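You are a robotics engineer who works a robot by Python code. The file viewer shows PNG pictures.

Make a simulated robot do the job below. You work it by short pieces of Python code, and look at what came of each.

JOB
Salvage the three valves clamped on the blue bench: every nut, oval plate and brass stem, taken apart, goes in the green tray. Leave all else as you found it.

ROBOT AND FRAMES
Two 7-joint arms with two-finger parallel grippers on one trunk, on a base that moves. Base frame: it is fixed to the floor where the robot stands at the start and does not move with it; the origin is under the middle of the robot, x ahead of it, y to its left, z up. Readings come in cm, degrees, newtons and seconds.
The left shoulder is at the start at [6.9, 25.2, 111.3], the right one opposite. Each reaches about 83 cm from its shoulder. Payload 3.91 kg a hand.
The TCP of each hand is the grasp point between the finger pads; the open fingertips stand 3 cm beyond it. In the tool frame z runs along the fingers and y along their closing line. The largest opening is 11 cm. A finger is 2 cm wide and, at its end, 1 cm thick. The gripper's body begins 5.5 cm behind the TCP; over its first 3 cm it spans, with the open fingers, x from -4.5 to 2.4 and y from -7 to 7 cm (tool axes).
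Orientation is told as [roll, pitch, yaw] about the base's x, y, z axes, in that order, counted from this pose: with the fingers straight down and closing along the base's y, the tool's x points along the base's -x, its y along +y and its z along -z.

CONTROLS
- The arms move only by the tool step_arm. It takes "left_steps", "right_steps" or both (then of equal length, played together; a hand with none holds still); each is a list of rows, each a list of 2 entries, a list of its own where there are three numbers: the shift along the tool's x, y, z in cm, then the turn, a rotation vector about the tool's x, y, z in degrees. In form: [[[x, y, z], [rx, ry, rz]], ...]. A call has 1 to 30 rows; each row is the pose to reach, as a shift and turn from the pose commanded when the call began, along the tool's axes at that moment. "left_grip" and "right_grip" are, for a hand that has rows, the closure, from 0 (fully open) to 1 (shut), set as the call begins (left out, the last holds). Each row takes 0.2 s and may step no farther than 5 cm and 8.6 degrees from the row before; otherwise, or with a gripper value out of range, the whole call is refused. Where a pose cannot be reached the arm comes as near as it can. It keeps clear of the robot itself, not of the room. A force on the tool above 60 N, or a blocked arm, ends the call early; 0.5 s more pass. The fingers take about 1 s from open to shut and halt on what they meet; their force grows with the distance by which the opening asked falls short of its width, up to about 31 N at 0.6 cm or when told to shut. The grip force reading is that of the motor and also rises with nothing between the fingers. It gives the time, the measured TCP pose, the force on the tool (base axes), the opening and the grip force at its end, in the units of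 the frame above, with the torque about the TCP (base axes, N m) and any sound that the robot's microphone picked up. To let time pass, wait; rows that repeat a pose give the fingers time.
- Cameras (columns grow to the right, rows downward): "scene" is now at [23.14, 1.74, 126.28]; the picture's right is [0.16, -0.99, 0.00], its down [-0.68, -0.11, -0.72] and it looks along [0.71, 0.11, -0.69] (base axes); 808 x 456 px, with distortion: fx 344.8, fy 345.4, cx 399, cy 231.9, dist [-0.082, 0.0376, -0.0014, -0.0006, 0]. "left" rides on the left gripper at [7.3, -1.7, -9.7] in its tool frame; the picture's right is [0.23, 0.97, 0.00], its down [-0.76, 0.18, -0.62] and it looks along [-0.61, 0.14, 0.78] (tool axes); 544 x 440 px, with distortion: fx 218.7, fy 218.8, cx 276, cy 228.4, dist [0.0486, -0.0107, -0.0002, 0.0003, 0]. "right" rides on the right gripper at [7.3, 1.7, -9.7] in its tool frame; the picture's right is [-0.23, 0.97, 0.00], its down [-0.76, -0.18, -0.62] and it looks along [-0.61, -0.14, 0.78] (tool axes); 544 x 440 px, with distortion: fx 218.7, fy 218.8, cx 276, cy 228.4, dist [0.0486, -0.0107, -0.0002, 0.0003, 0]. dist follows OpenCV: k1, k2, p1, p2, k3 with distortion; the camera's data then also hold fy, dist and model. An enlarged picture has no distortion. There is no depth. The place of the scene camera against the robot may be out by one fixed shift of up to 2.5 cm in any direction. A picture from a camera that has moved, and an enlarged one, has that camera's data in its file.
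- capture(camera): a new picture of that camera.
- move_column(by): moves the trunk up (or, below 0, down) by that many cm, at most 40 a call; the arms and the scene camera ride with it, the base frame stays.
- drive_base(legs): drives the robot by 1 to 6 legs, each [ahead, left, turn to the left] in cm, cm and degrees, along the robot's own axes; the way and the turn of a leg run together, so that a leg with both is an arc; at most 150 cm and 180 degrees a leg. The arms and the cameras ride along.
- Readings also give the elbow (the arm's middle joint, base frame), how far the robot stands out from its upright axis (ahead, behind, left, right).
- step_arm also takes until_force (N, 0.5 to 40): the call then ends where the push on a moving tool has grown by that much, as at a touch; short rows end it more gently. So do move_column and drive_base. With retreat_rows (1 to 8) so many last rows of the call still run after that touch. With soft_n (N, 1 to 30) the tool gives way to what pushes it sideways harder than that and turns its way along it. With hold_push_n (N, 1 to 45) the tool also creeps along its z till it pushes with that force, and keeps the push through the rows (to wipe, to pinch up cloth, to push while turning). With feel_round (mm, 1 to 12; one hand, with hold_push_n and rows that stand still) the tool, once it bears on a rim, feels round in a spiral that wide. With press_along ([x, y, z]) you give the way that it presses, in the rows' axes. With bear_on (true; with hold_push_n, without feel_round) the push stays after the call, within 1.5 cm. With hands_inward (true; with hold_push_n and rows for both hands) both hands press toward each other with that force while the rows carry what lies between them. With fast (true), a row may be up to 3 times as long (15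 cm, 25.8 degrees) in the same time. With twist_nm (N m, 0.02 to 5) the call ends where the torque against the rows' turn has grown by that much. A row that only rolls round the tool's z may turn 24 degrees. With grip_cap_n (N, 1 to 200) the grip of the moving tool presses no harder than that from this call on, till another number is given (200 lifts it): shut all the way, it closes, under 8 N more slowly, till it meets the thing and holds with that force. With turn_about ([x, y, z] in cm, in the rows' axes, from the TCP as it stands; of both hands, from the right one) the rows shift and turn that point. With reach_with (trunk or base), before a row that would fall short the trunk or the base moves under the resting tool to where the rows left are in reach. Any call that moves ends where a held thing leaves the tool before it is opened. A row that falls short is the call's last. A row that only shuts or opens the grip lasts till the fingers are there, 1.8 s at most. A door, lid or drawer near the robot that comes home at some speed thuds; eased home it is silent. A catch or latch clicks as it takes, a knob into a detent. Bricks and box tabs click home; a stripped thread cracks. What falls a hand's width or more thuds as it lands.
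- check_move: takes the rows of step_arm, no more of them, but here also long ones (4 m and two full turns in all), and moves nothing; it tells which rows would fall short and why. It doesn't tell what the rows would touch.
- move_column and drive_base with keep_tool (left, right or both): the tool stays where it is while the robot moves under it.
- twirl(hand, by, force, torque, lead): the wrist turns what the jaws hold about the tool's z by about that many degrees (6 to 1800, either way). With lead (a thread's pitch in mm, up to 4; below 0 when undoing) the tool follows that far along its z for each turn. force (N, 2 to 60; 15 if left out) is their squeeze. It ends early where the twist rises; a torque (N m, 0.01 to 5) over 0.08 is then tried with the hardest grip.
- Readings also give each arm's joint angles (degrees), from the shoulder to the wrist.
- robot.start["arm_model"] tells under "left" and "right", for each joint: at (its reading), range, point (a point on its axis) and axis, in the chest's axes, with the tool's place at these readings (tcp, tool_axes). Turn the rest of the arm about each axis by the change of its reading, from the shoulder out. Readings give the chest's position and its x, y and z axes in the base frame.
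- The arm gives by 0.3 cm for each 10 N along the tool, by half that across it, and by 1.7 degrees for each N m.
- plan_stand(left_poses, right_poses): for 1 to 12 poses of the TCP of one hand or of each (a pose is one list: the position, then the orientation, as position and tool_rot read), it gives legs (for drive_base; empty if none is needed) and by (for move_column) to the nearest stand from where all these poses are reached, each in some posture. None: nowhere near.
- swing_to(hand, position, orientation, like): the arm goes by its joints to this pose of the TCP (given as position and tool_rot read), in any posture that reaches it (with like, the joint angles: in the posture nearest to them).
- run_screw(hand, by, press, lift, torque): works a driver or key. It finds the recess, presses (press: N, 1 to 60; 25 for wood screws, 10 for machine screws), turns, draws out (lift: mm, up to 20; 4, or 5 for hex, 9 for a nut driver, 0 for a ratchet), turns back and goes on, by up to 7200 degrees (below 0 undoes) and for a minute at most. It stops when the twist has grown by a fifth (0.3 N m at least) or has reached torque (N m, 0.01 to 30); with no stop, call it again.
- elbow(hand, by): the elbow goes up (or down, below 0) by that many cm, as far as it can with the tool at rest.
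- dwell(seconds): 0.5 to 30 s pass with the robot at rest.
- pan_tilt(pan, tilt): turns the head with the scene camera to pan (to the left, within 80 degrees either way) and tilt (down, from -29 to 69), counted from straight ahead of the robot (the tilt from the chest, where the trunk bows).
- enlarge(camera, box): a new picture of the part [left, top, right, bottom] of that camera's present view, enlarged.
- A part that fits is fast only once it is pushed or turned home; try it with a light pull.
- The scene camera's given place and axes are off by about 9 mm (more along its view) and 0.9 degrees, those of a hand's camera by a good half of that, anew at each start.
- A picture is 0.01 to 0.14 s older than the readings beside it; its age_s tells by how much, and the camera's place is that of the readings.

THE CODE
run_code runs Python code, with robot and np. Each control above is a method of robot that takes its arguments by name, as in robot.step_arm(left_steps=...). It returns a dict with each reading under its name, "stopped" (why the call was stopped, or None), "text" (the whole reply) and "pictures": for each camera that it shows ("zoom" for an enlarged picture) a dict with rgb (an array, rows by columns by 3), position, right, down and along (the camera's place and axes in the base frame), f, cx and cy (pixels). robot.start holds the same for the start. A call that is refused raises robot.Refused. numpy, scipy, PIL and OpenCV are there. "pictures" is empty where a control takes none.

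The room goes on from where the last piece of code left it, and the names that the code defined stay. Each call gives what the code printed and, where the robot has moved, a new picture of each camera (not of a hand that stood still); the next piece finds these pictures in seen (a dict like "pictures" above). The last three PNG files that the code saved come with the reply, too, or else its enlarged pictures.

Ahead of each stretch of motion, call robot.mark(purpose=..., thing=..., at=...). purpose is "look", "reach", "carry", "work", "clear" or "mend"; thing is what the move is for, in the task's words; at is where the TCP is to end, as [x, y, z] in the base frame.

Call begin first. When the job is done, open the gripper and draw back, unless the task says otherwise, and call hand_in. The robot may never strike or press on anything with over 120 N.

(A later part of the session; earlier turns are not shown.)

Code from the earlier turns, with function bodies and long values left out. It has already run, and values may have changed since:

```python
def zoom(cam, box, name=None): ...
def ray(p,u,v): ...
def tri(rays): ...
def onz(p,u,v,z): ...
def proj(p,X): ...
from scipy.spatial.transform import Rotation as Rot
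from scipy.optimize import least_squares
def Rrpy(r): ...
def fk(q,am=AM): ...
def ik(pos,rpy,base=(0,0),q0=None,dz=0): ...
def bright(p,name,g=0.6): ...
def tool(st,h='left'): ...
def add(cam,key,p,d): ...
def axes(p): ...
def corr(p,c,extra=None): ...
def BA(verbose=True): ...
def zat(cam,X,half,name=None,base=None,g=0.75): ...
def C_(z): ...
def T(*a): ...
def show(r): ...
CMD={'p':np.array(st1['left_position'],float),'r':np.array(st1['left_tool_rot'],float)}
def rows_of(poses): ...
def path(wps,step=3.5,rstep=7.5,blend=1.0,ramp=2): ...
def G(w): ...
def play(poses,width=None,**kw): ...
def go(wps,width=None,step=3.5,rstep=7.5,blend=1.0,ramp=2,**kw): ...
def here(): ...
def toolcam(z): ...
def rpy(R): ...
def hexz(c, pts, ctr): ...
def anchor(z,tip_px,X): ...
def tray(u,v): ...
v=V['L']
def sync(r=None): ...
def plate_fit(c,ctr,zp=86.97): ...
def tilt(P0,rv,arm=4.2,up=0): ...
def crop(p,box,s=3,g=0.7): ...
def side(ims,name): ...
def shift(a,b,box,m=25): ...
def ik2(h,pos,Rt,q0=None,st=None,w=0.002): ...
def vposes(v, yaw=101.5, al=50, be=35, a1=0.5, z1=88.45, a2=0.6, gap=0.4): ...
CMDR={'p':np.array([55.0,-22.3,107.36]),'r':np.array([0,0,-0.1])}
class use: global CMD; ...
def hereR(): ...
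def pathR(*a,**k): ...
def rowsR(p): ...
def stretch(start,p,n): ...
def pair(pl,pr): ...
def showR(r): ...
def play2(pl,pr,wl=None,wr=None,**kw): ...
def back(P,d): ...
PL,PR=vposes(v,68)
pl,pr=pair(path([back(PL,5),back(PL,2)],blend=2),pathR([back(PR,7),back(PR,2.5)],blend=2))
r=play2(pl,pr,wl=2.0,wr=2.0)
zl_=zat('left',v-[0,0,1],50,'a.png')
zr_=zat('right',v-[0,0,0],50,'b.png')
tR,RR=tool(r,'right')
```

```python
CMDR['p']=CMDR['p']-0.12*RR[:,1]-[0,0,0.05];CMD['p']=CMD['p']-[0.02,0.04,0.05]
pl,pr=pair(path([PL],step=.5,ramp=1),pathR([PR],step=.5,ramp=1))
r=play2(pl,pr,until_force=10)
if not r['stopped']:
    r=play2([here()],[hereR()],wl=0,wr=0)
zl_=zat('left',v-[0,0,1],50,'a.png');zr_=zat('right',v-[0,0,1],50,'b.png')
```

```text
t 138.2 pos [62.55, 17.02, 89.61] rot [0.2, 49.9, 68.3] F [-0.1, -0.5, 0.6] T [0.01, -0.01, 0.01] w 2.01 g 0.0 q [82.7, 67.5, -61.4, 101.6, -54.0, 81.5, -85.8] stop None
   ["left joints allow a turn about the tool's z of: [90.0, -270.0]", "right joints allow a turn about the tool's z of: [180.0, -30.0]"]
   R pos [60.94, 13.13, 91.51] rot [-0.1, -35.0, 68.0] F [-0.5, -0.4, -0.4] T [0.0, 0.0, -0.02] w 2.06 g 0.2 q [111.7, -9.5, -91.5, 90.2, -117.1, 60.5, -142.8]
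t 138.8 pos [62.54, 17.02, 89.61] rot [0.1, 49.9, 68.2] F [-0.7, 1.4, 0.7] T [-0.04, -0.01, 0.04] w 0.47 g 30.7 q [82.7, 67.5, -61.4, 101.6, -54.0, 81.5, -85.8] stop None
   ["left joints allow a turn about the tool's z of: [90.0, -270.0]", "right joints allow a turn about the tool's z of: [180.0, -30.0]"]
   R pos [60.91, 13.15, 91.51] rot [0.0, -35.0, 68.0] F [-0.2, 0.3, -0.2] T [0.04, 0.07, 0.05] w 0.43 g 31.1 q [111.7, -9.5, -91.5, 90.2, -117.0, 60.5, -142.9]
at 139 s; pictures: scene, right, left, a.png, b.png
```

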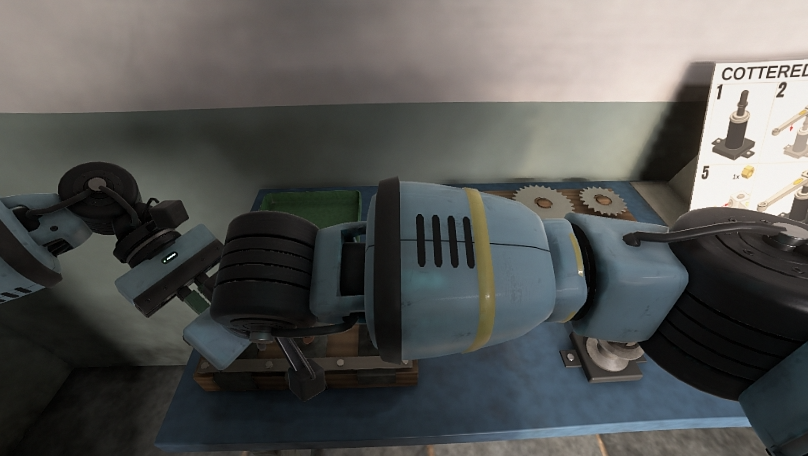

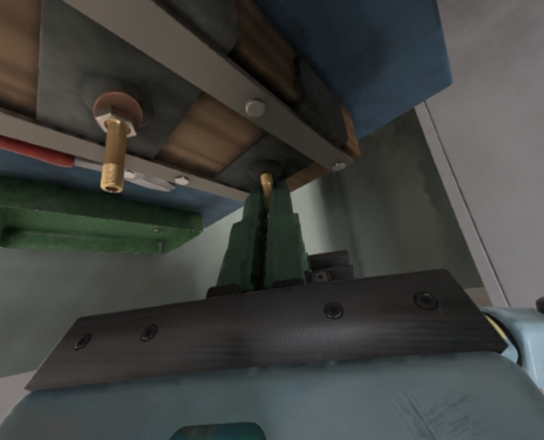

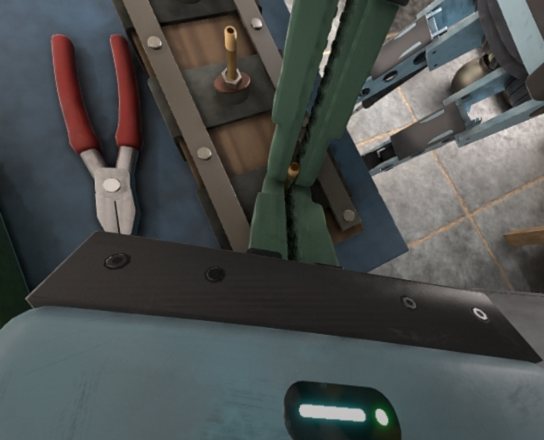

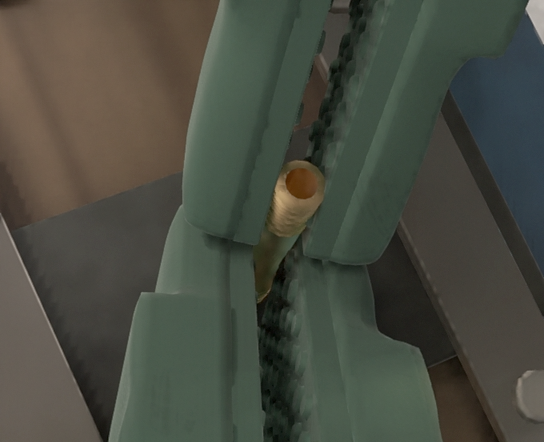

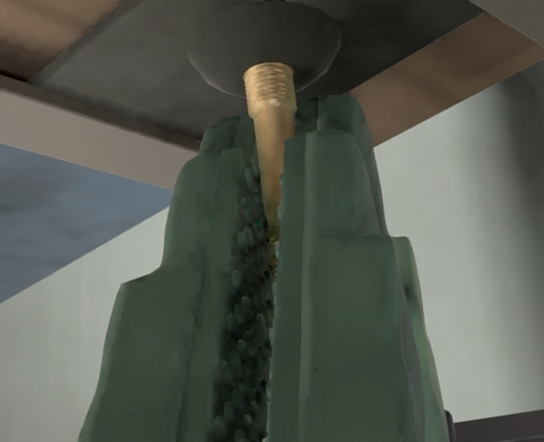

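```python
def give(P,F):
    R=Rrpy(P[3:]);return np.r_[R@np.diag([.018,.018,.033])@R.T@np.array(F,float),0,0,0]
robot.mark(purpose="work",thing="pull the brass stem of the left valve out with both hands",at=(PL[:3]+[0,0,2.5]).tolist())
L0,R0_=here(),hereR();zl0,zr0=r['left_position'][2],r['right_position'][2]
for F in (8,12,15,18,21):
    r=play2([L0+give(L0,[0,0,F])],[R0_+give(R0_,[0,0,F])])
    if r['stopped'] or r['left_position'][2]>zl0+0.25 or r['right_position'][2]>zr0+0.25: break
zr2_=zat('right',v-[0,0,1],50,'b.png');zl2_=zat('left',v-[0,0,1],50,'a.png')
```

```text
t 139.2 pos [62.54, 17.02, 89.61] rot [0.3, 49.9, 68.4] F [-0.8, -1.1, -4.7] T [0.08, -0.07, 0.04] w 0.47 g 30.9 q [82.7, 67.5, -61.4, 101.7, -54.0, 81.5, -85.6] stop None
   ["left joints allow a turn about the tool's z of: [90.0, -270.0]", "right joints allow a turn about the tool's z of: [180.0, -30.0]"]
   R pos [60.92, 13.14, 91.52] rot [0.2, -34.8, 68.0] F [-0.8, 3.2, -3.9] T [0.09, 0.08, 0.06] w 0.43 g 30.9 q [111.7, -9.4, -91.5, 90.3, -117.0, 60.5, -142.9]
t 139.5 pos [62.54, 17.02, 89.62] rot [0.3, 49.8, 68.4] F [-1.4, -1.6, -6.4] T [0.01, -0.03, 0.05] w 0.47 g 31.0 q [82.7, 67.5, -61.4, 101.8, -54.1, 81.4, -85.5] stop None
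   ["left joints allow a turn about the tool's z of: [90.0, -270.0]", "right joints allow a turn about the tool's z of: [180.0, -30.0]"]
   R pos [60.92, 13.14, 91.52] rot [0.2, -34.8, 68.0] F [-1.6, 2.2, -7.0] T [0.06, 0.09, 0.05] w 0.44 g 30.8 q [111.7, -9.4, -91.5, 90.3, -116.8, 60.5, -143.0]
t 139.8 pos [62.54, 17.02, 89.62] rot [0.3, 49.8, 68.4] F [0.3, -3.5, -8.3] T [0.06, -0.06, 0.05] w 0.47 g 30.9 q [82.7, 67.5, -61.4, 101.9, -54.1, 81.4, -85.4] stop None
   ["left joints allow a turn about the tool's z of: [90.0, -270.0]", "right joints allow a turn about the tool's z of: [180.0, -30.0]"]
   R pos [60.92, 13.14, 91.53] rot [0.2, -34.6, 68.0] F [-1.6, 2.8, -9.1] T [-0.05, 0.09, 0.12] w 0.44 g 31.0 q [111.8, -9.4, -91.4, 90.2, -116.6, 60.6, -143.1]
t 140.2 pos [62.54, 17.01, 89.62] rot [0.3, 49.7, 68.4] F [0.2, -3.7, -11.1] T [0.15, -0.07, 0.07] w 0.47 g 30.8 q [82.8, 67.6, -61.4, 102.0, -54.2, 81.4, -85.4] stop None
   ["left joints allow a turn about the tool's z of: [90.0, -270.0]", "right joints allow a turn about the tool's z of: [180.0, -30.0]"]
   R pos [60.92, 13.15, 91.53] rot [0.0, -34.6, 67.9] F [-0.4, 2.5, -10.1] T [-0.07, 0.08, 0.07] w 0.44 g 30.9 q [111.9, -9.5, -91.4, 90.2, -116.6, 60.8, -143.0]
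t 140.6 pos [62.54, 17.01, 89.63] rot [0.4, 49.5, 68.5] F [-0.2, -4.2, -13.9] T [0.25, -0.1, 0.08] w 0.47 g 30.9 q [82.8, 67.6, -61.4, 102.2, -54.3, 81.4, -85.1] stop None
   ["left joints allow a turn about the tool's z of: [90.0, -270.0]", "right joints allow a turn about the tool's z of: [180.0, -30.0]"]
   R pos [60.92, 13.14, 91.54] rot [0.1, -34.5, 68.0] F [1.4, 4.8, -12.6] T [-0.11, 0.07, 0.07] w 0.44 g 31.1 q [111.9, -9.5, -91.4, 90.3, -116.5, 60.8, -143.0]
at 141 s; pictures: scene, b.png, a.png
```

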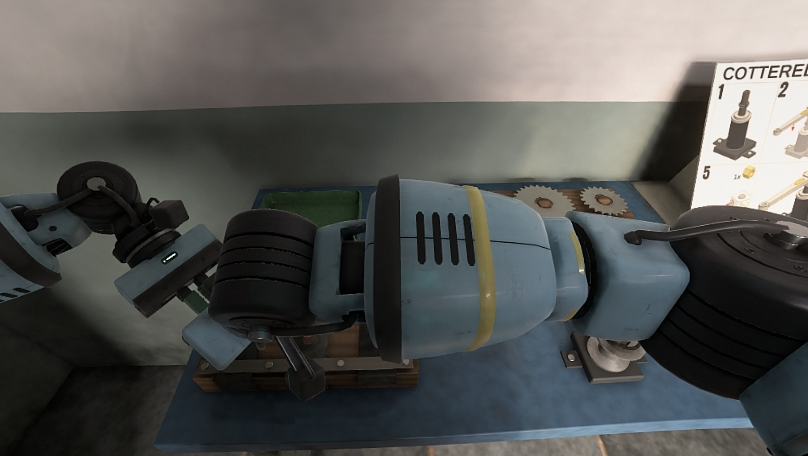

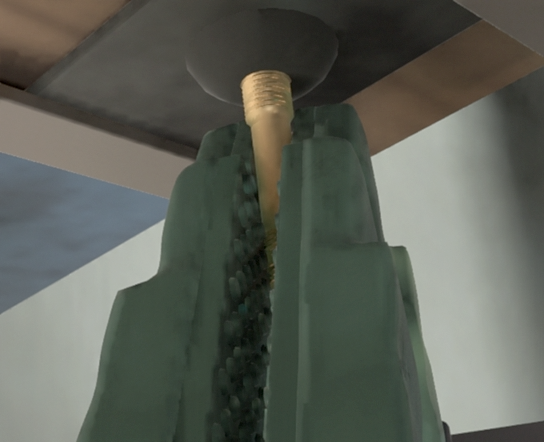

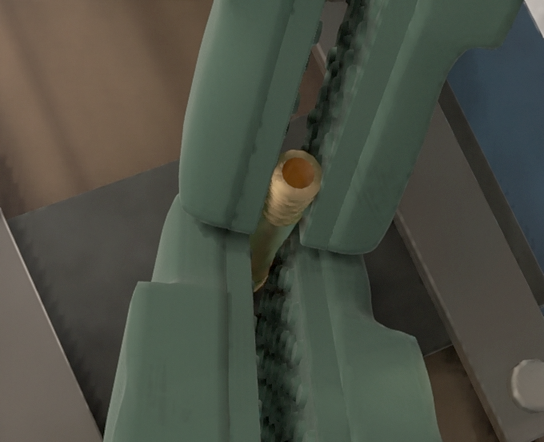

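```python
wv=np.array([np.cos(np.radians(68)),np.sin(np.radians(68)),0,0,0,0]);UP=np.array([0,0,1.,0,0,0])
for k in range(4):
    s=0.04 if k<2 else 0
    r=play2([here()+0.08*UP-s*wv],[hereR()+0.11*UP+s*wv])
    if r['stopped'] or r['left_position'][2]>zl0+0.2 or r['right_position'][2]>zr0+0.2: break
zr2_=zat('right',v-[0,0,1],50,'b.png');zl2_=zat('left',v-[0,0,1],50,'a.png')
```

```text
t 141.1 pos [62.54, 17.0, 89.63] rot [0.4, 49.5, 68.5] F [0.6, -4.0, -15.4] T [0.24, -0.11, 0.08] w 0.47 g 30.5 q [82.8, 67.6, -61.4, 102.2, -54.4, 81.4, -85.0] stop None
   ["left joints allow a turn about the tool's z of: [90.0, -260.0]", "right joints allow a turn about the tool's z of: [180.0, -30.0]"]
   R pos [60.92, 13.14, 91.55] rot [0.0, -34.3, 68.1] F [-0.9, 2.3, -14.0] T [-0.16, 0.07, 0.08] w 0.44 g 30.8 q [112.0, -9.6, -91.4, 90.1, -116.3, 61.0, -143.1]
t 141.5 pos [62.54, 17.0, 89.64] rot [0.5, 49.3, 68.6] F [0.3, -0.2, -15.4] T [0.3, -0.13, 0.08] w 0.47 g 30.9 q [82.9, 67.6, -61.4, 102.3, -54.5, 81.4, -84.9] stop None
   ["left joints allow a turn about the tool's z of: [90.0, -260.0]", "right joints allow a turn about the tool's z of: [180.0, -30.0]"]
   R pos [60.84, 12.98, 91.48] rot [0.1, -34.1, 68.0] F [-0.5, 2.6, -15.8] T [-0.27, 0.17, 0.1] w 0.44 g 30.6 q [112.1, -9.6, -91.4, 90.0, -116.0, 61.1, -143.2]
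t 142.1 pos [62.52, 17.17, 89.78] rot [0.4, 49.1, 68.3] F [-1.7, 1.1, -22.8] T [0.46, -0.24, -0.03] w 0.46 g 31.4 q [83.0, 67.6, -61.4, 102.4, -54.8, 81.5, -84.7] stop None
   ["left joints allow a turn about the tool's z of: [90.0, -260.0]", "right joints allow a turn about the tool's z of: [180.0, -30.0]"]
   R pos [60.96, 13.05, 91.93] rot [0.1, -34.1, 68.0] F [-1.3, 0.2, -16.1] T [-0.2, 0.22, 0.08] w 0.44 g 31.0 q [112.4, -9.5, -91.0, 90.3, -115.8, 61.4, -143.2]
at 142 s; pictures: scene, right, b.png, a.png
```

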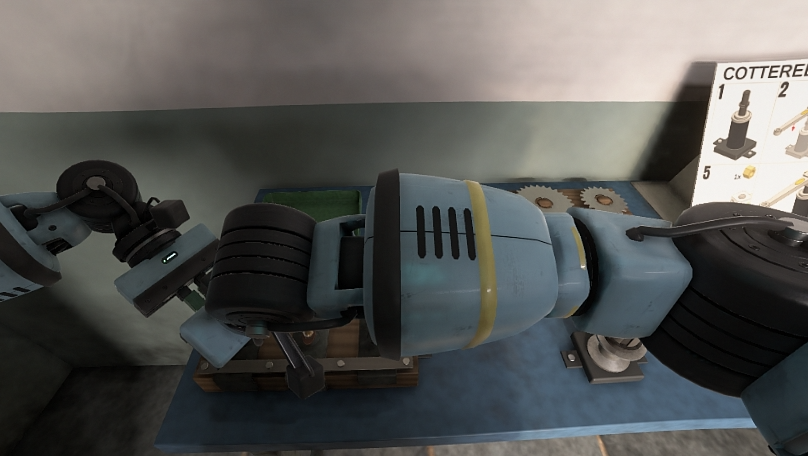

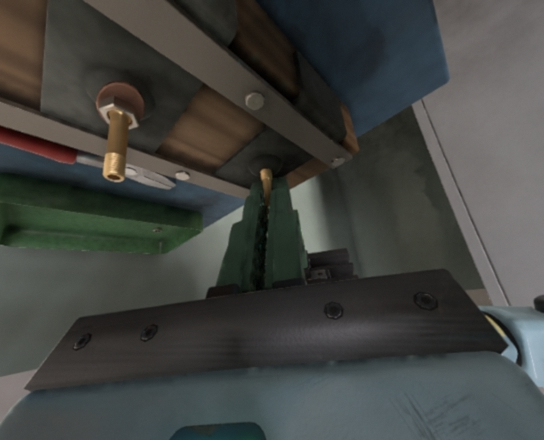

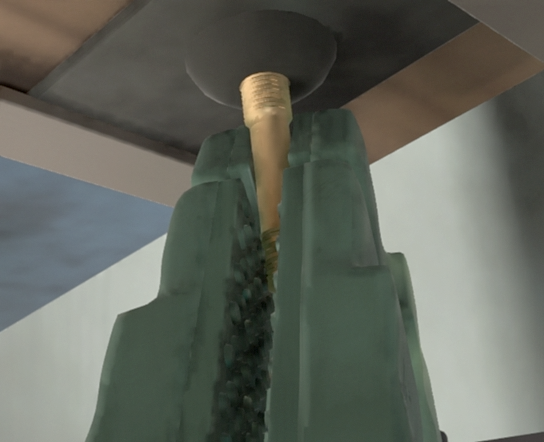

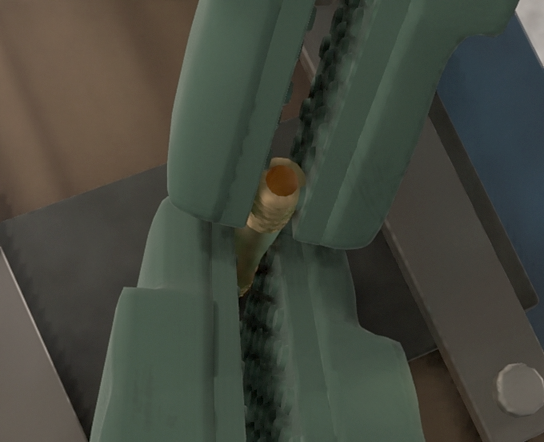

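```python
zl0=r['left_position'][2]
for k in range(6):
    r=play2([here()+0.12*UP+0.015*wv],None)
    if r['stopped'] or r['left_position'][2]>zl0+0.2 or r['left_contact_force'][2]<-45: break
zr2_=zat('right',v-[0,0,1],50,'b.png');zl2_=zat('left',v-[0,0,1],50,'a.png')
```

```text
t 142.6 pos [62.51, 16.97, 89.73] rot [0.4, 48.9, 68.3] F [-2.3, 1.2, -25.0] T [0.52, -0.22, -0.02] w 0.47 g 31.1 q [83.1, 67.6, -61.3, 102.6, -54.8, 81.6, -84.6] stop None
   ["left joints allow a turn about the tool's z of: [90.0, -260.0]"]
   R pos [60.97, 13.06, 91.98] rot [0.3, -34.3, 67.8] F [-1.5, -1.0, -14.2] T [-0.27, 0.23, 0.09] w 0.42 g 31.3 q [112.4, -9.5, -90.9, 90.2, -115.7, 61.3, -143.3]
t 143.1 pos [62.49, 17.03, 89.87] rot [0.5, 48.9, 68.3] F [-3.9, 1.1, -25.5] T [0.5, -0.2, -0.08] w 0.47 g 30.9 q [83.3, 67.5, -61.3, 102.4, -54.8, 81.8, -84.5] stop None
   ["left joints allow a turn about the tool's z of: [90.0, -260.0]"]
   R pos [61.0, 12.97, 92.0] rot [0.2, -34.3, 67.8] F [-1.0, -0.3, -15.3] T [-0.24, 0.26, 0.06] w 0.42 g 31.1 q [112.4, -9.5, -90.9, 90.2, -115.8, 61.3, -143.3]
t 143.5 pos [62.41, 17.08, 89.85] rot [0.4, 49.0, 68.3] F [-3.2, -0.9, -24.7] T [0.51, -0.21, -0.06] w 0.47 g 30.8 q [83.3, 67.6, -61.2, 102.4, -54.7, 81.9, -84.6] stop None
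   ["left joints allow a turn about the tool's z of: [90.0, -260.0]"]
   R pos [61.0, 12.97, 92.01] rot [0.2, -34.3, 67.8] F [-1.6, 0.3, -14.8] T [-0.26, 0.24, 0.08] w 0.42 g 31.1 q [112.4, -9.5, -90.9, 90.2, -115.8, 61.3, -143.3]
t 144.1 pos [62.63, 17.02, 90.13] rot [0.4, 49.0, 68.5] F [-1.9, -1.7, -23.4] T [0.46, -0.16, 0.02] w 0.47 g 30.5 q [83.4, 67.8, -61.0, 102.7, -54.5, 81.9, -84.2] stop None
   ["left joints allow a turn about the tool's z of: [90.0, -260.0]"]
   R pos [60.98, 12.98, 92.01] rot [0.3, -34.5, 68.0] F [-1.3, -0.1, -14.2] T [-0.24, 0.22, 0.06] w 0.43 g 31.0 q [112.4, -9.6, -91.0, 90.2, -115.9, 61.3, -143.2]
at 144 s; pictures: scene, left, b.png, a.png
```

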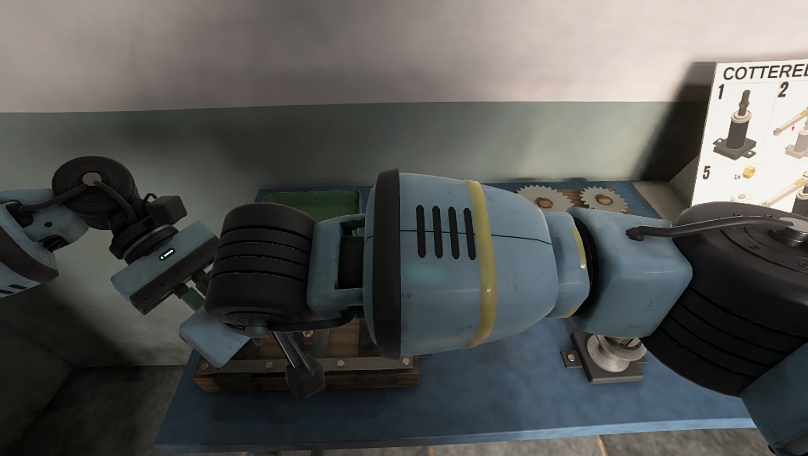

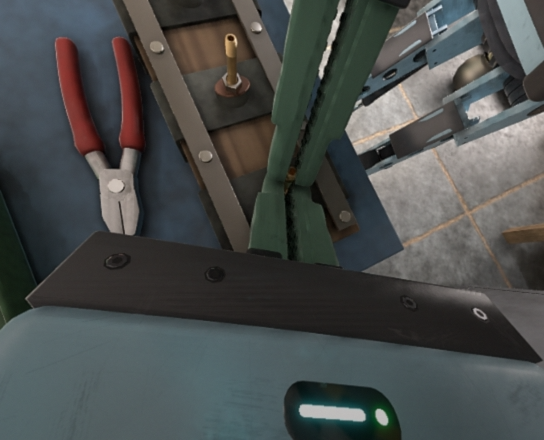

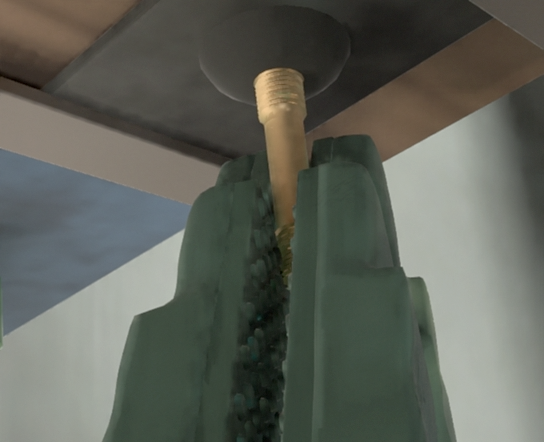

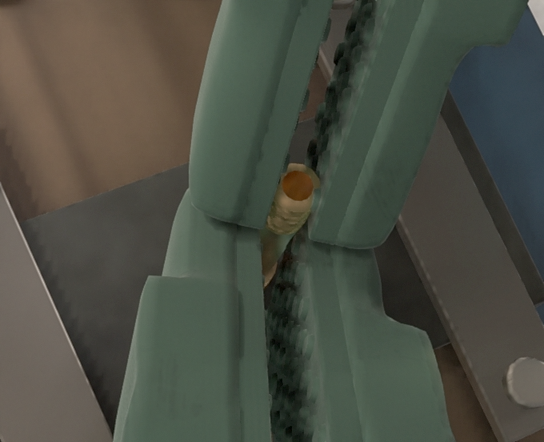

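```python
robot.mark(purpose="work",thing="work the brass stem of the left valve to and fro under the pull",at=(PL[:3]+[0,0,2.5]).tolist())
yv=np.r_[Rrpy(here()[3:])[:,1],0,0,0]
L1,R1=here(),hereR();zl0=r['left_position'][2]
for s in (0.3,-0.3,0):
    r=play2([L1+s*yv],[R1+s*yv])
    if r['stopped'] or r['left_contact_force'][2]>-8: break
zr2_=zat('right',v-[0,0,1],50,'b.png');zl2_=zat('left',v-[0,0,1],50,'a.png')
```

```text
t 144.6 pos [62.6, 17.03, 90.15] rot [0.0, 49.1, 68.3] F [0.4, -3.2, -24.8] T [0.47, -0.27, 0.08] w 0.46 g 30.6 q [83.2, 68.2, -60.9, 103.1, -54.5, 81.4, -84.3] stop None
   ["left joints allow a turn about the tool's z of: [90.0, -260.0]", "right joints allow a turn about the tool's z of: [180.0, -30.0]"]
   R pos [60.92, 13.07, 92.07] rot [-0.1, -34.4, 68.0] F [2.9, -1.1, -13.8] T [-0.27, 0.05, 0.0] w 0.44 g 31.1 q [112.5, -9.8, -91.0, 90.4, -116.2, 61.5, -142.7]
t 145.1 pos [62.67, 17.01, 90.15] rot [0.6, 49.0, 68.2] F [-6.9, 1.3, -21.1] T [0.47, -0.13, -0.14] w 0.46 g 31.5 q [84.7, 67.5, -62.8, 102.0, -54.1, 81.9, -84.7] stop None
   ["left joints allow a turn about the tool's z of: [90.0, -260.0]", "right joints allow a turn about the tool's z of: [190.0, -30.0]"]
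   R pos [61.01, 13.22, 92.08] rot [0.5, -34.5, 68.1] F [-2.5, -1.3, -13.7] T [-0.23, 0.22, 0.04] w 0.43 g 30.6 q [112.2, -9.4, -90.9, 90.0, -115.4, 61.0, -143.8]
t 145.7 pos [62.66, 17.01, 90.16] rot [0.4, 49.2, 68.0] F [-5.0, -0.5, -21.6] T [0.45, -0.19, -0.09] w 0.46 g 31.3 q [84.6, 67.8, -62.7, 102.3, -54.0, 81.7, -84.9] stop None
   ["left joints allow a turn about the tool's z of: [90.0, -260.0]", "right joints allow a turn about the tool's z of: [180.0, -30.0]"]
   R pos [60.98, 13.23, 92.08] rot [0.3, -34.6, 68.0] F [-2.0, -0.4, -12.0] T [-0.18, 0.2, 0.05] w 0.42 g 30.9 q [112.3, -9.5, -91.0, 90.1, -115.8, 61.1, -143.3]
at 146 s; pictures: scene, b.png, a.png
```

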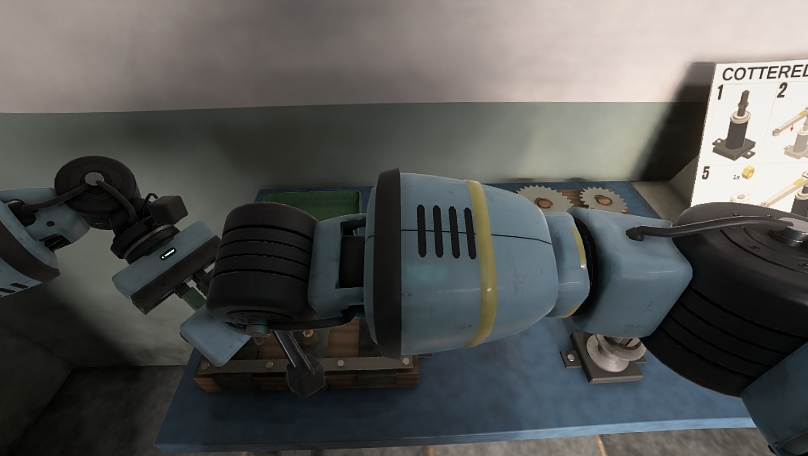

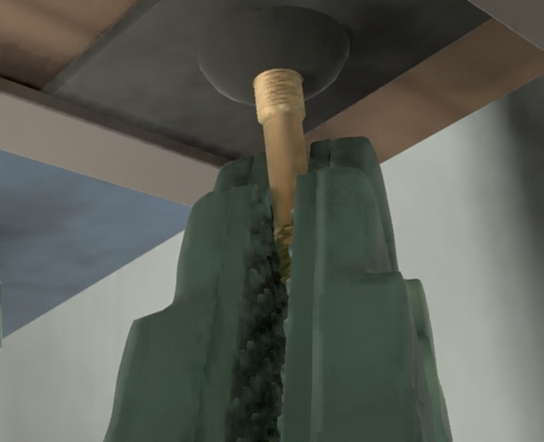

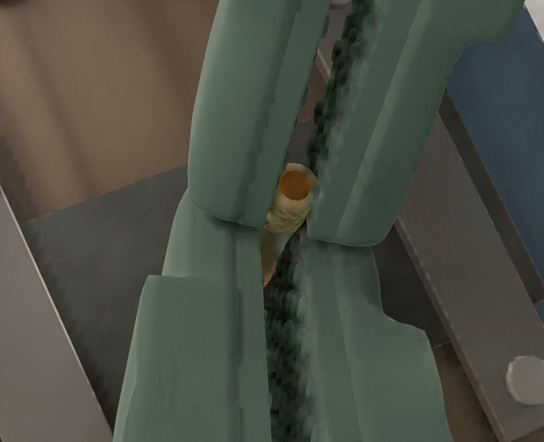

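```python
def spin(P,c,a):
    Q=Rot.from_euler('z',a,degrees=True).as_matrix();c=np.array([c[0],c[1],0])
    return np.r_[c+Q@(P[:3]-c),P[3],P[4],P[5]+a]
robot.mark(purpose="work",thing="twist the brass stem of the left valve with both hands",at=(PL[:3]+[0,0,2.5]).tolist())
for seq in ([-4,-9,-14,-18],[-14,-8,-2,4,10,14],[10,5,0]):
    r=play2([spin(L1,v,a) for a in seq],[spin(R1,v,a) for a in seq])
    for h in ('left','right'):
        M=np.array(r[h+'_wrist_torque'])+np.cross((np.array(r[h+'_position'])-v)/100,r[h+'_contact_force']);print('     about stem',h,M)
    if r['stopped'] or r['left_contact_force'][2]>-5: break
zr2_=zat('right',v-[0,0,1],50,'b.png');zl2_=zat('left',v-[0,0,1],50,'a.png')
```

```text
t 146.9 pos [63.28, 16.74, 90.3] rot [0.3, 49.6, 50.0] F [-2.0, 0.1, -16.6] T [0.31, -0.23, 0.01] w 0.47 g 31.1 q [88.4, 58.5, -63.4, 93.5, -55.9, 97.5, -94.7] stop None
   ["left joints allow a turn about the tool's z of: [80.0, -280.0]", "right joints allow a turn about the tool's z of: [130.0, -50.0]"]
   R pos [60.46, 13.39, 92.24] rot [0.0, -34.6, 50.2] F [-2.5, 0.5, -12.0] T [-0.14, 0.15, 0.01] w 0.47 g 30.8 q [112.9, -13.7, -92.0, 91.2, -125.0, 70.3, -119.9]
     about stem left [-0.02  0.03  0.05]
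     about stem right [ 0.01 -0.05 -0.03]
t 148.5 pos [62.0, 17.27, 90.5] rot [0.5, 49.4, 82.0] F [-5.1, 0.3, -13.7] T [0.34, 0.01, -0.16] w 0.47 g 30.7 q [79.8, 74.7, -60.0, 109.7, -54.0, 69.2, -76.3] stop None
   ["left joints allow a turn about the tool's z of: [100.0, -250.0]", "right joints allow a turn about the tool's z of: [260.0, -10.0]"]
   R pos [61.41, 12.89, 92.26] rot [0.0, -34.9, 81.7] F [1.7, 0.8, -6.1] T [-0.09, -0.05, -0.04] w 0.45 g 30.4 q [112.1, -7.9, -90.1, 86.9, -105.2, 56.6, -164.4]
     about stem left [-0.01  0.04 -0.03]
     about stem right [ 0.01 -0.04 -0.01]
t 149.4 pos [62.51, 17.04, 90.7] rot [0.1, 49.5, 68.2] F [-6.0, 1.3, -11.6] T [0.26, -0.03, -0.05] w 0.46 g 30.6 q [84.2, 67.8, -61.6, 102.2, -53.7, 82.2, -84.6] stop None
   ["left joints allow a turn about the tool's z of: [90.0, -260.0]", "right joints allow a turn about the tool's z of: [190.0, -30.0]"]
   R pos [60.91, 12.96, 92.34] rot [-0.1, -34.7, 67.8] F [0.0, 0.9, -5.5] T [-0.08, 0.06, 0.09] w 0.45 g 31.4 q [113.4, -9.5, -91.7, 90.4, -115.6, 60.4, -142.3]
     about stem left [-0.01  0.04  0.1 ]
     about stem right [-0.    0.02  0.08]
at 149 s; pictures: scene, left, b.png, a.png
```

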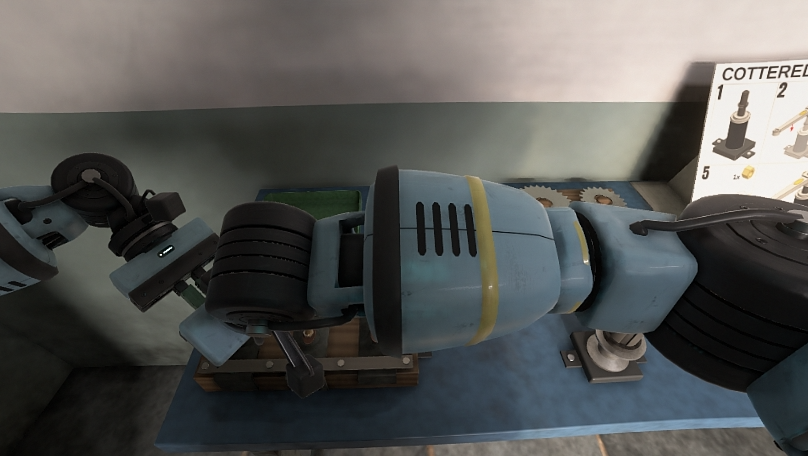

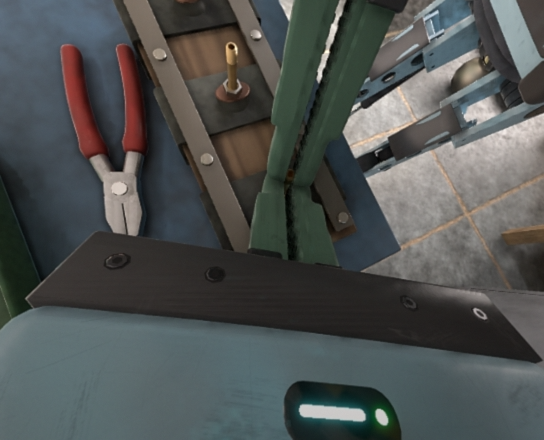

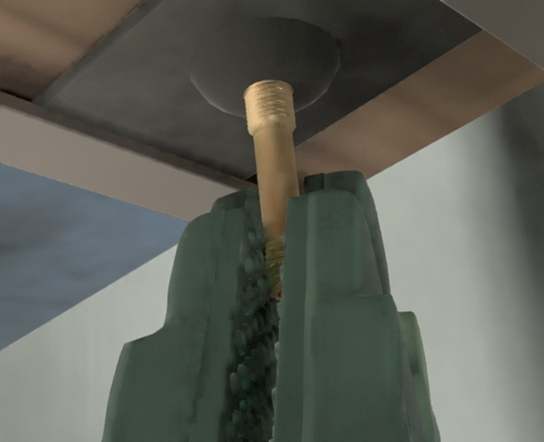

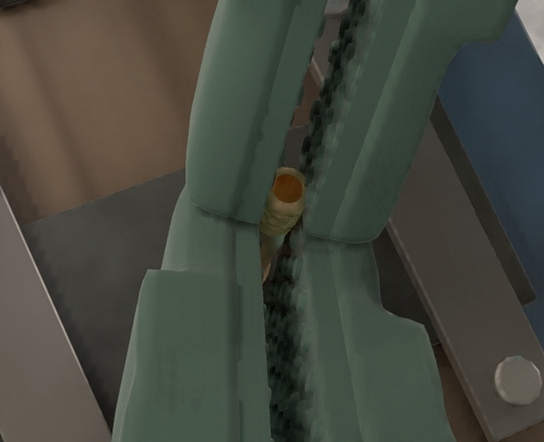

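```python
# first ease the pull so that nothing springs when the fingers open
robot.mark(purpose="mend",thing="grip the brass stem of the left valve lower with both hands",at=PL[:3].tolist())
print(here(),hereR())
PL2,PR2=vposes(v,68,al=45,be=45,a1=0.45,z1=88.12,a2=0.45,gap=0.25)
print(PL2,PR2)
r=play2([here()-0.3*UP],[hereR()-0.15*UP],wl=1.7,wr=1.7)
print(here(),hereR())
pl,pr=pair(path([PL2],step=.4,rstep=2.5,ramp=1),pathR([PR2],step=.4,rstep=2.5,ramp=1))
ck=robot.check_move(left_steps=rows_of(pl),right_steps=rowsR(pr))['text'];print(ck)
if 'every row' in ck: r=play2(pl,pr,until_force=10)
zr2_=zat('right',v-[0,0,1],50,'b.png');zl2_=zat('left',v-[0,0,1],50,'a.png')
print(toolcam(zl2_)[0],proj(C_(zl2_),v),proj(C_(zr2_),v))
```

```text
[62.68 17.13 90.84  0.   50.   68.  ] [ 60.97  12.88  92.49   0.   -35.    68.  ]
[62.61 16.95 89.53  0.   45.   68.  ] [ 60.83  12.54  90.68   0.   -45.    68.  ]
t 150.1 pos [62.71, 17.04, 90.69] rot [0.1, 50.0, 68.1] F [-0.3, 0.3, 0.0] T [-0.01, 0.02, 0.0] w 1.76 g 0.1 q [84.1, 67.5, -61.6, 101.5, -53.3, 82.4, -85.1] stop None
   ["left joints allow a turn about the tool's z of: [90.0, -260.0]", "right joints allow a turn about the tool's z of: [190.0, -30.0]"]
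   R pos [60.78, 12.87, 92.18] rot [0.0, -34.8, 67.8] F [0.1, 0.9, 0.5] T [0.01, -0.01, 0.01] w 1.75 g 0.0 q [113.3, -9.5, -91.7, 90.7, -115.7, 60.4, -142.1]
[62.68 17.13 90.54  0.   50.   68.  ] [ 60.97  12.88  92.34   0.   -35.    68.  ]
every row is in reach
t 151.8 pos [62.68, 16.96, 89.46] rot [0.6, 45.0, 68.5] F [0.0, 0.3, -0.1] T [0.03, 0.0, -0.02] w 1.76 g 0.0 q [84.6, 67.4, -62.5, 103.6, -58.4, 81.4, -82.5] stop None
   ["left joints allow a turn about the tool's z of: [90.0, -260.0]", "right joints allow a turn about the tool's z of: [160.0, -60.0]"]
   R pos [60.7, 12.51, 90.46] rot [-0.1, -44.9, 67.9] F [0.4, 0.2, -0.2] T [0.03, -0.01, -0.01] w 1.75 g 0.1 q [108.2, -4.8, -93.9, 97.1, -130.6, 53.0, -134.8]
[62.69 16.92 89.41] [293.22 190.2 ] [281.37 284.82]
at 152 s; pictures: scene, right, left, b.png, a.png
```

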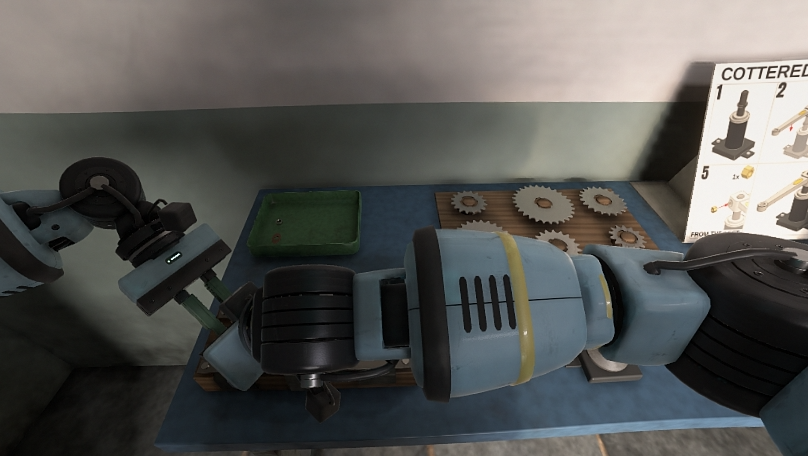

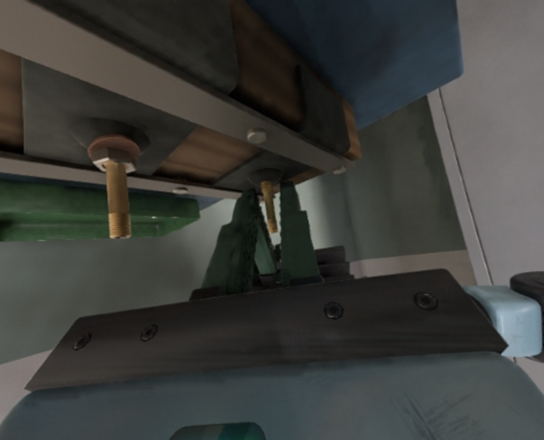

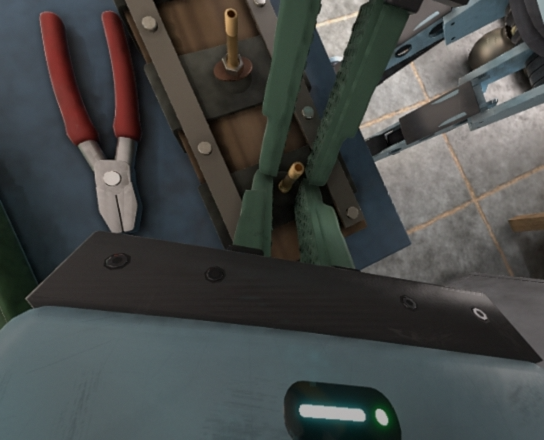

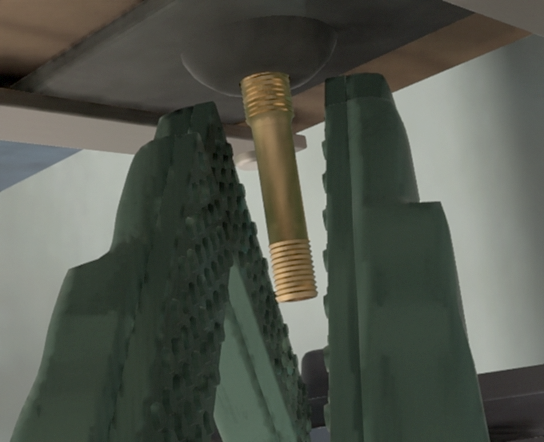

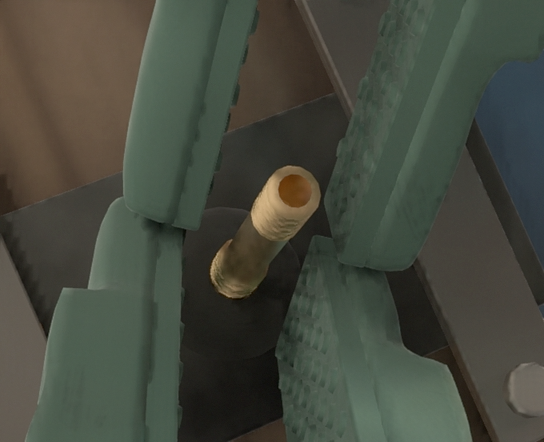

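```python
# recalibrate right camera against its own fingertips (tool frame), then locate the stem in the right tool frame
tR,RR=tool(r,'right')
def f(x):
    res=[]
    cl=C_(zl2_);cl['position']=cl['position']+(v-onz(cl,295,190,v[2]))
    for y,px in ((-0.935,(199,230)),(0.935,(340,263))): res+=list((proj(cl,tR+x[:3]+RR@[-.985,y,3])-px)/3)
    cr=C_(zr2_);cr['position']=cr['position']+x[3:]
    res+=list((proj(cr,v)-[297,296])/2)
    for y,px in ((-0.935,(215,101)),(0.935,(325,77))): res+=list((proj(cr,tR+x[:3]+RR@[.985,y,3])-px)/2)
    return np.r_[res,x/0.15]
s=least_squares(f,np.zeros(6));print(s.x,s.fun)
tRe=tR+s.x[:3];print('right tcp',tRe,'lead corner',tRe+RR@[-1,0,3]-[v[0],v[1],0],(tRe+RR@[-1,0,3]-v)@wv[:3],(tRe-v)@RR[:,1])
c,tL,RL=anchor(zl2_,(295,190),v);print('left',tL,tL+RL@[1,0,3],(tL+RL@[1,0,3]-v)@wv[:3],(tL+RL@[1,0,3]-v)@RR[:,1])
```

```text
[-0.11 -0.12 -0.23  0.06 -0.42 -0.15] [ 1.99  1.33  0.29  0.29  1.7  -0.84 -4.58  0.63  2.54 -0.02 -0.75 -0.81 -1.53  0.38 -2.79 -0.98]
right tcp [60.59 12.39 90.23] lead corner [-0.06  0.26 88.81] 0.21651840205118647 0.15826259677206533
left [62.71 16.92 89.41] [61.64 14.3  88.  ] -0.44491300234561254 -0.09541832334208529
at 152 s; pictures: none, as the robot has not moved
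```

```python
def f(x):
    res=[]
    cl=C_(zl2_);cl['position']=cl['position']+(v-onz(cl,295,190,v[2]))
    for y,px in ((-0.935,(199,230)),(0.935,(340,263))): res+=list((proj(cl,tR+x[:3]+RR@[-.985,y,3])-px)/3)
    cr=C_(zr2_);cr['position']=cr['position']+x[3:]
    res+=list((proj(cr,v)-[297,296])/2)
    for y,px in ((-0.935,(190,131)),(0.935,(326,103))): res+=list((proj(cr,tR+x[:3]+RR@[.985,y,3])-px)/3)
    for y,px in ((-0.935,(215,101)),(0.935,(325,77))): res+=list((proj(cr,tL+RL@[-.985,y,3])-px)/4)
    return np.r_[res,x/0.15]
s=least_squares(f,np.zeros(6));print(s.x,s.fun)
tRe=tR+s.x[:3];print('right tcp',tRe,'lead corner',tRe+RR@[-1,0,3]-[v[0],v[1],0],(tRe+RR@[-1,0,3]-v)@wv[:3],(tRe-v)@RR[:,1])
side([crop(zr2_,(120,40,420,320),3,0.45)],'a.png')
```

```text
[ 0.04 -0.08  0.12  0.12 -0.17 -0.22] [-0.11  0.21 -0.41 -0.51 -0.44  0.93  2.11 -0.61 -1.32  0.35 -0.31 -1.46 -0.57 -0.79  0.3  -0.5   0.8   0.81 -1.12 -1.47]
right tcp [60.74 12.43 90.58] lead corner [ 0.09  0.31 89.16] 0.3181355488317556 0.029866777216421274
at 152 s; pictures: a.png
```

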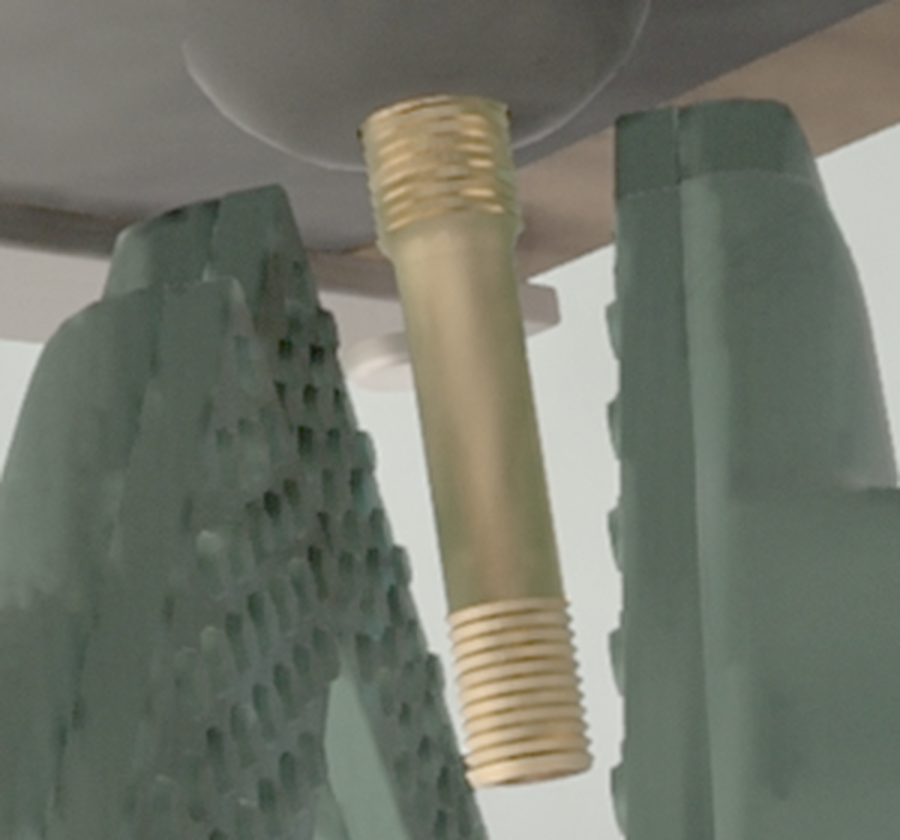

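```python
r=play2([here()+0.08*yv+0.05*UP],[hereR()+0.17*wv])
r=play2([here()],[hereR()],wl=0,wr=0)
robot.mark(purpose="work",thing="pull the brass stem of the left valve out with both hands",at=(PL2[:3]+[0,0,2.5]).tolist())
zl0,zr0=r['left_position'][2],r['right_position'][2]
for k,dz in enumerate((0.35,0.25,0.15,0.12,0.12,0.12,0.12,0.12)):
    sl=np.clip(np.array(r['left_contact_force'])@wv[:3]*0.015,-.08,.08);sr=np.clip(np.array(r['right_contact_force'])@wv[:3]*0.015,-.08,.08)
    r=play2([here()+dz*(UP+0.12*wv)+sl*wv],[hereR()+dz*(UP-0.12*wv)+sr*wv])
    if r['stopped'] or (r['left_position'][2]>zl0+0.3 and r['right_position'][2]>zr0+0.3): break
zr2_=zat('right',v-[0,0,1],50,'b.png');zl2_=zat('left',v-[0,0,1],50,'a.png')
```

```text
t 152.3 pos [62.51, 17.05, 89.51] rot [0.5, 45.1, 68.3] F [0.1, -0.9, 0.2] T [-0.01, -0.03, 0.04] w 1.76 g 0.1 q [84.5, 67.6, -62.4, 103.9, -58.3, 81.4, -82.5] stop None
   ["left joints allow a turn about the tool's z of: [90.0, -260.0]", "right joints allow a turn about the tool's z of: [160.0, -60.0]"]
   R pos [60.83, 12.61, 90.52] rot [-0.1, -44.9, 67.9] F [-0.1, -0.2, 0.1] T [-0.02, 0.02, -0.02] w 1.75 g 0.1 q [108.3, -5.0, -93.9, 96.7, -130.4, 52.8, -135.1]
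t 153.1 pos [62.54, 17.05, 89.51] rot [0.4, 45.1, 68.3] F [0.9, -1.3, 0.0] T [0.0, -0.01, 0.07] w 0.45 g 30.7 q [84.5, 67.7, -62.4, 103.9, -58.3, 81.3, -82.5] stop None
   ["left joints allow a turn about the tool's z of: [90.0, -260.0]", "right joints allow a turn about the tool's z of: [160.0, -60.0]"]
   R pos [60.76, 12.59, 90.62] rot [-0.1, -44.9, 68.0] F [-1.4, 0.9, 0.4] T [0.03, -0.01, 0.05] w 0.47 g 31.1 q [108.4, -5.0, -93.9, 96.7, -130.2, 52.8, -135.2]
t 153.6 pos [62.55, 17.05, 89.53] rot [0.5, 44.7, 68.4] F [0.0, -0.6, -9.6] T [0.16, -0.13, 0.02] w 0.45 g 31.3 q [84.7, 67.7, -62.3, 104.2, -58.6, 81.4, -82.1] stop None
   ["left joints allow a turn about the tool's z of: [90.0, -260.0]", "right joints allow a turn about the tool's z of: [160.0, -60.0]"]
   R pos [60.77, 12.6, 90.63] rot [0.1, -44.6, 67.9] F [-1.7, 0.0, -7.1] T [-0.12, 0.06, 0.07] w 0.47 g 31.3 q [108.6, -5.1, -93.8, 96.7, -129.8, 53.0, -135.3]
t 154.1 pos [62.58, 17.03, 89.61] rot [0.5, 44.5, 68.2] F [-1.4, -0.3, -16.5] T [0.36, -0.16, 0.03] w 0.45 g 30.9 q [84.8, 67.8, -62.3, 104.6, -58.9, 81.3, -81.8] stop None
   ["left joints allow a turn about the tool's z of: [90.0, -260.0]", "right joints allow a turn about the tool's z of: [160.0, -60.0]"]
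   R pos [60.79, 12.62, 90.65] rot [0.2, -44.2, 67.9] F [-2.5, -1.5, -11.9] T [-0.18, 0.11, 0.1] w 0.47 g 31.2 q [108.8, -5.2, -93.8, 96.6, -129.2, 53.3, -135.5]
t 154.3 pos [62.58, 17.02, 89.62] rot [0.4, 44.3, 68.3] F [-2.2, -2.1, -21.3] T [0.52, -0.26, 0.01] w 0.44 g 31.4 q [84.9, 67.8, -62.3, 104.7, -59.1, 81.3, -81.6] stop None
   ["left joints allow a turn about the tool's z of: [90.0, -260.0]", "right joints allow a turn about the tool's z of: [160.0, -60.0]"]
   R pos [60.78, 12.62, 90.65] rot [0.1, -44.2, 67.9] F [-1.1, 1.7, -14.1] T [-0.22, 0.13, 0.07] w 0.47 g 30.9 q [108.8, -5.2, -93.8, 96.7, -129.2, 53.3, -135.5]
t 154.9 pos [62.55, 16.99, 89.96] rot [0.2, 44.3, 68.1] F [0.5, 1.1, -22.2] T [0.47, -0.22, 0.01] w 0.45 g 30.6 q [85.1, 68.0, -62.1, 105.1, -59.0, 81.3, -81.3] stop None
   ["left joints allow a turn about the tool's z of: [90.0, -260.0]", "right joints allow a turn about the tool's z of: [160.0, -60.0]"]
   R pos [60.67, 12.62, 90.93] rot [0.1, -44.0, 67.9] F [-1.5, 0.0, -16.1] T [-0.36, 0.14, 0.07] w 0.48 g 30.7 q [109.1, -5.2, -93.6, 96.7, -128.7, 53.6, -135.6]
at 155 s; pictures: scene, right, left, b.png, a.png
```

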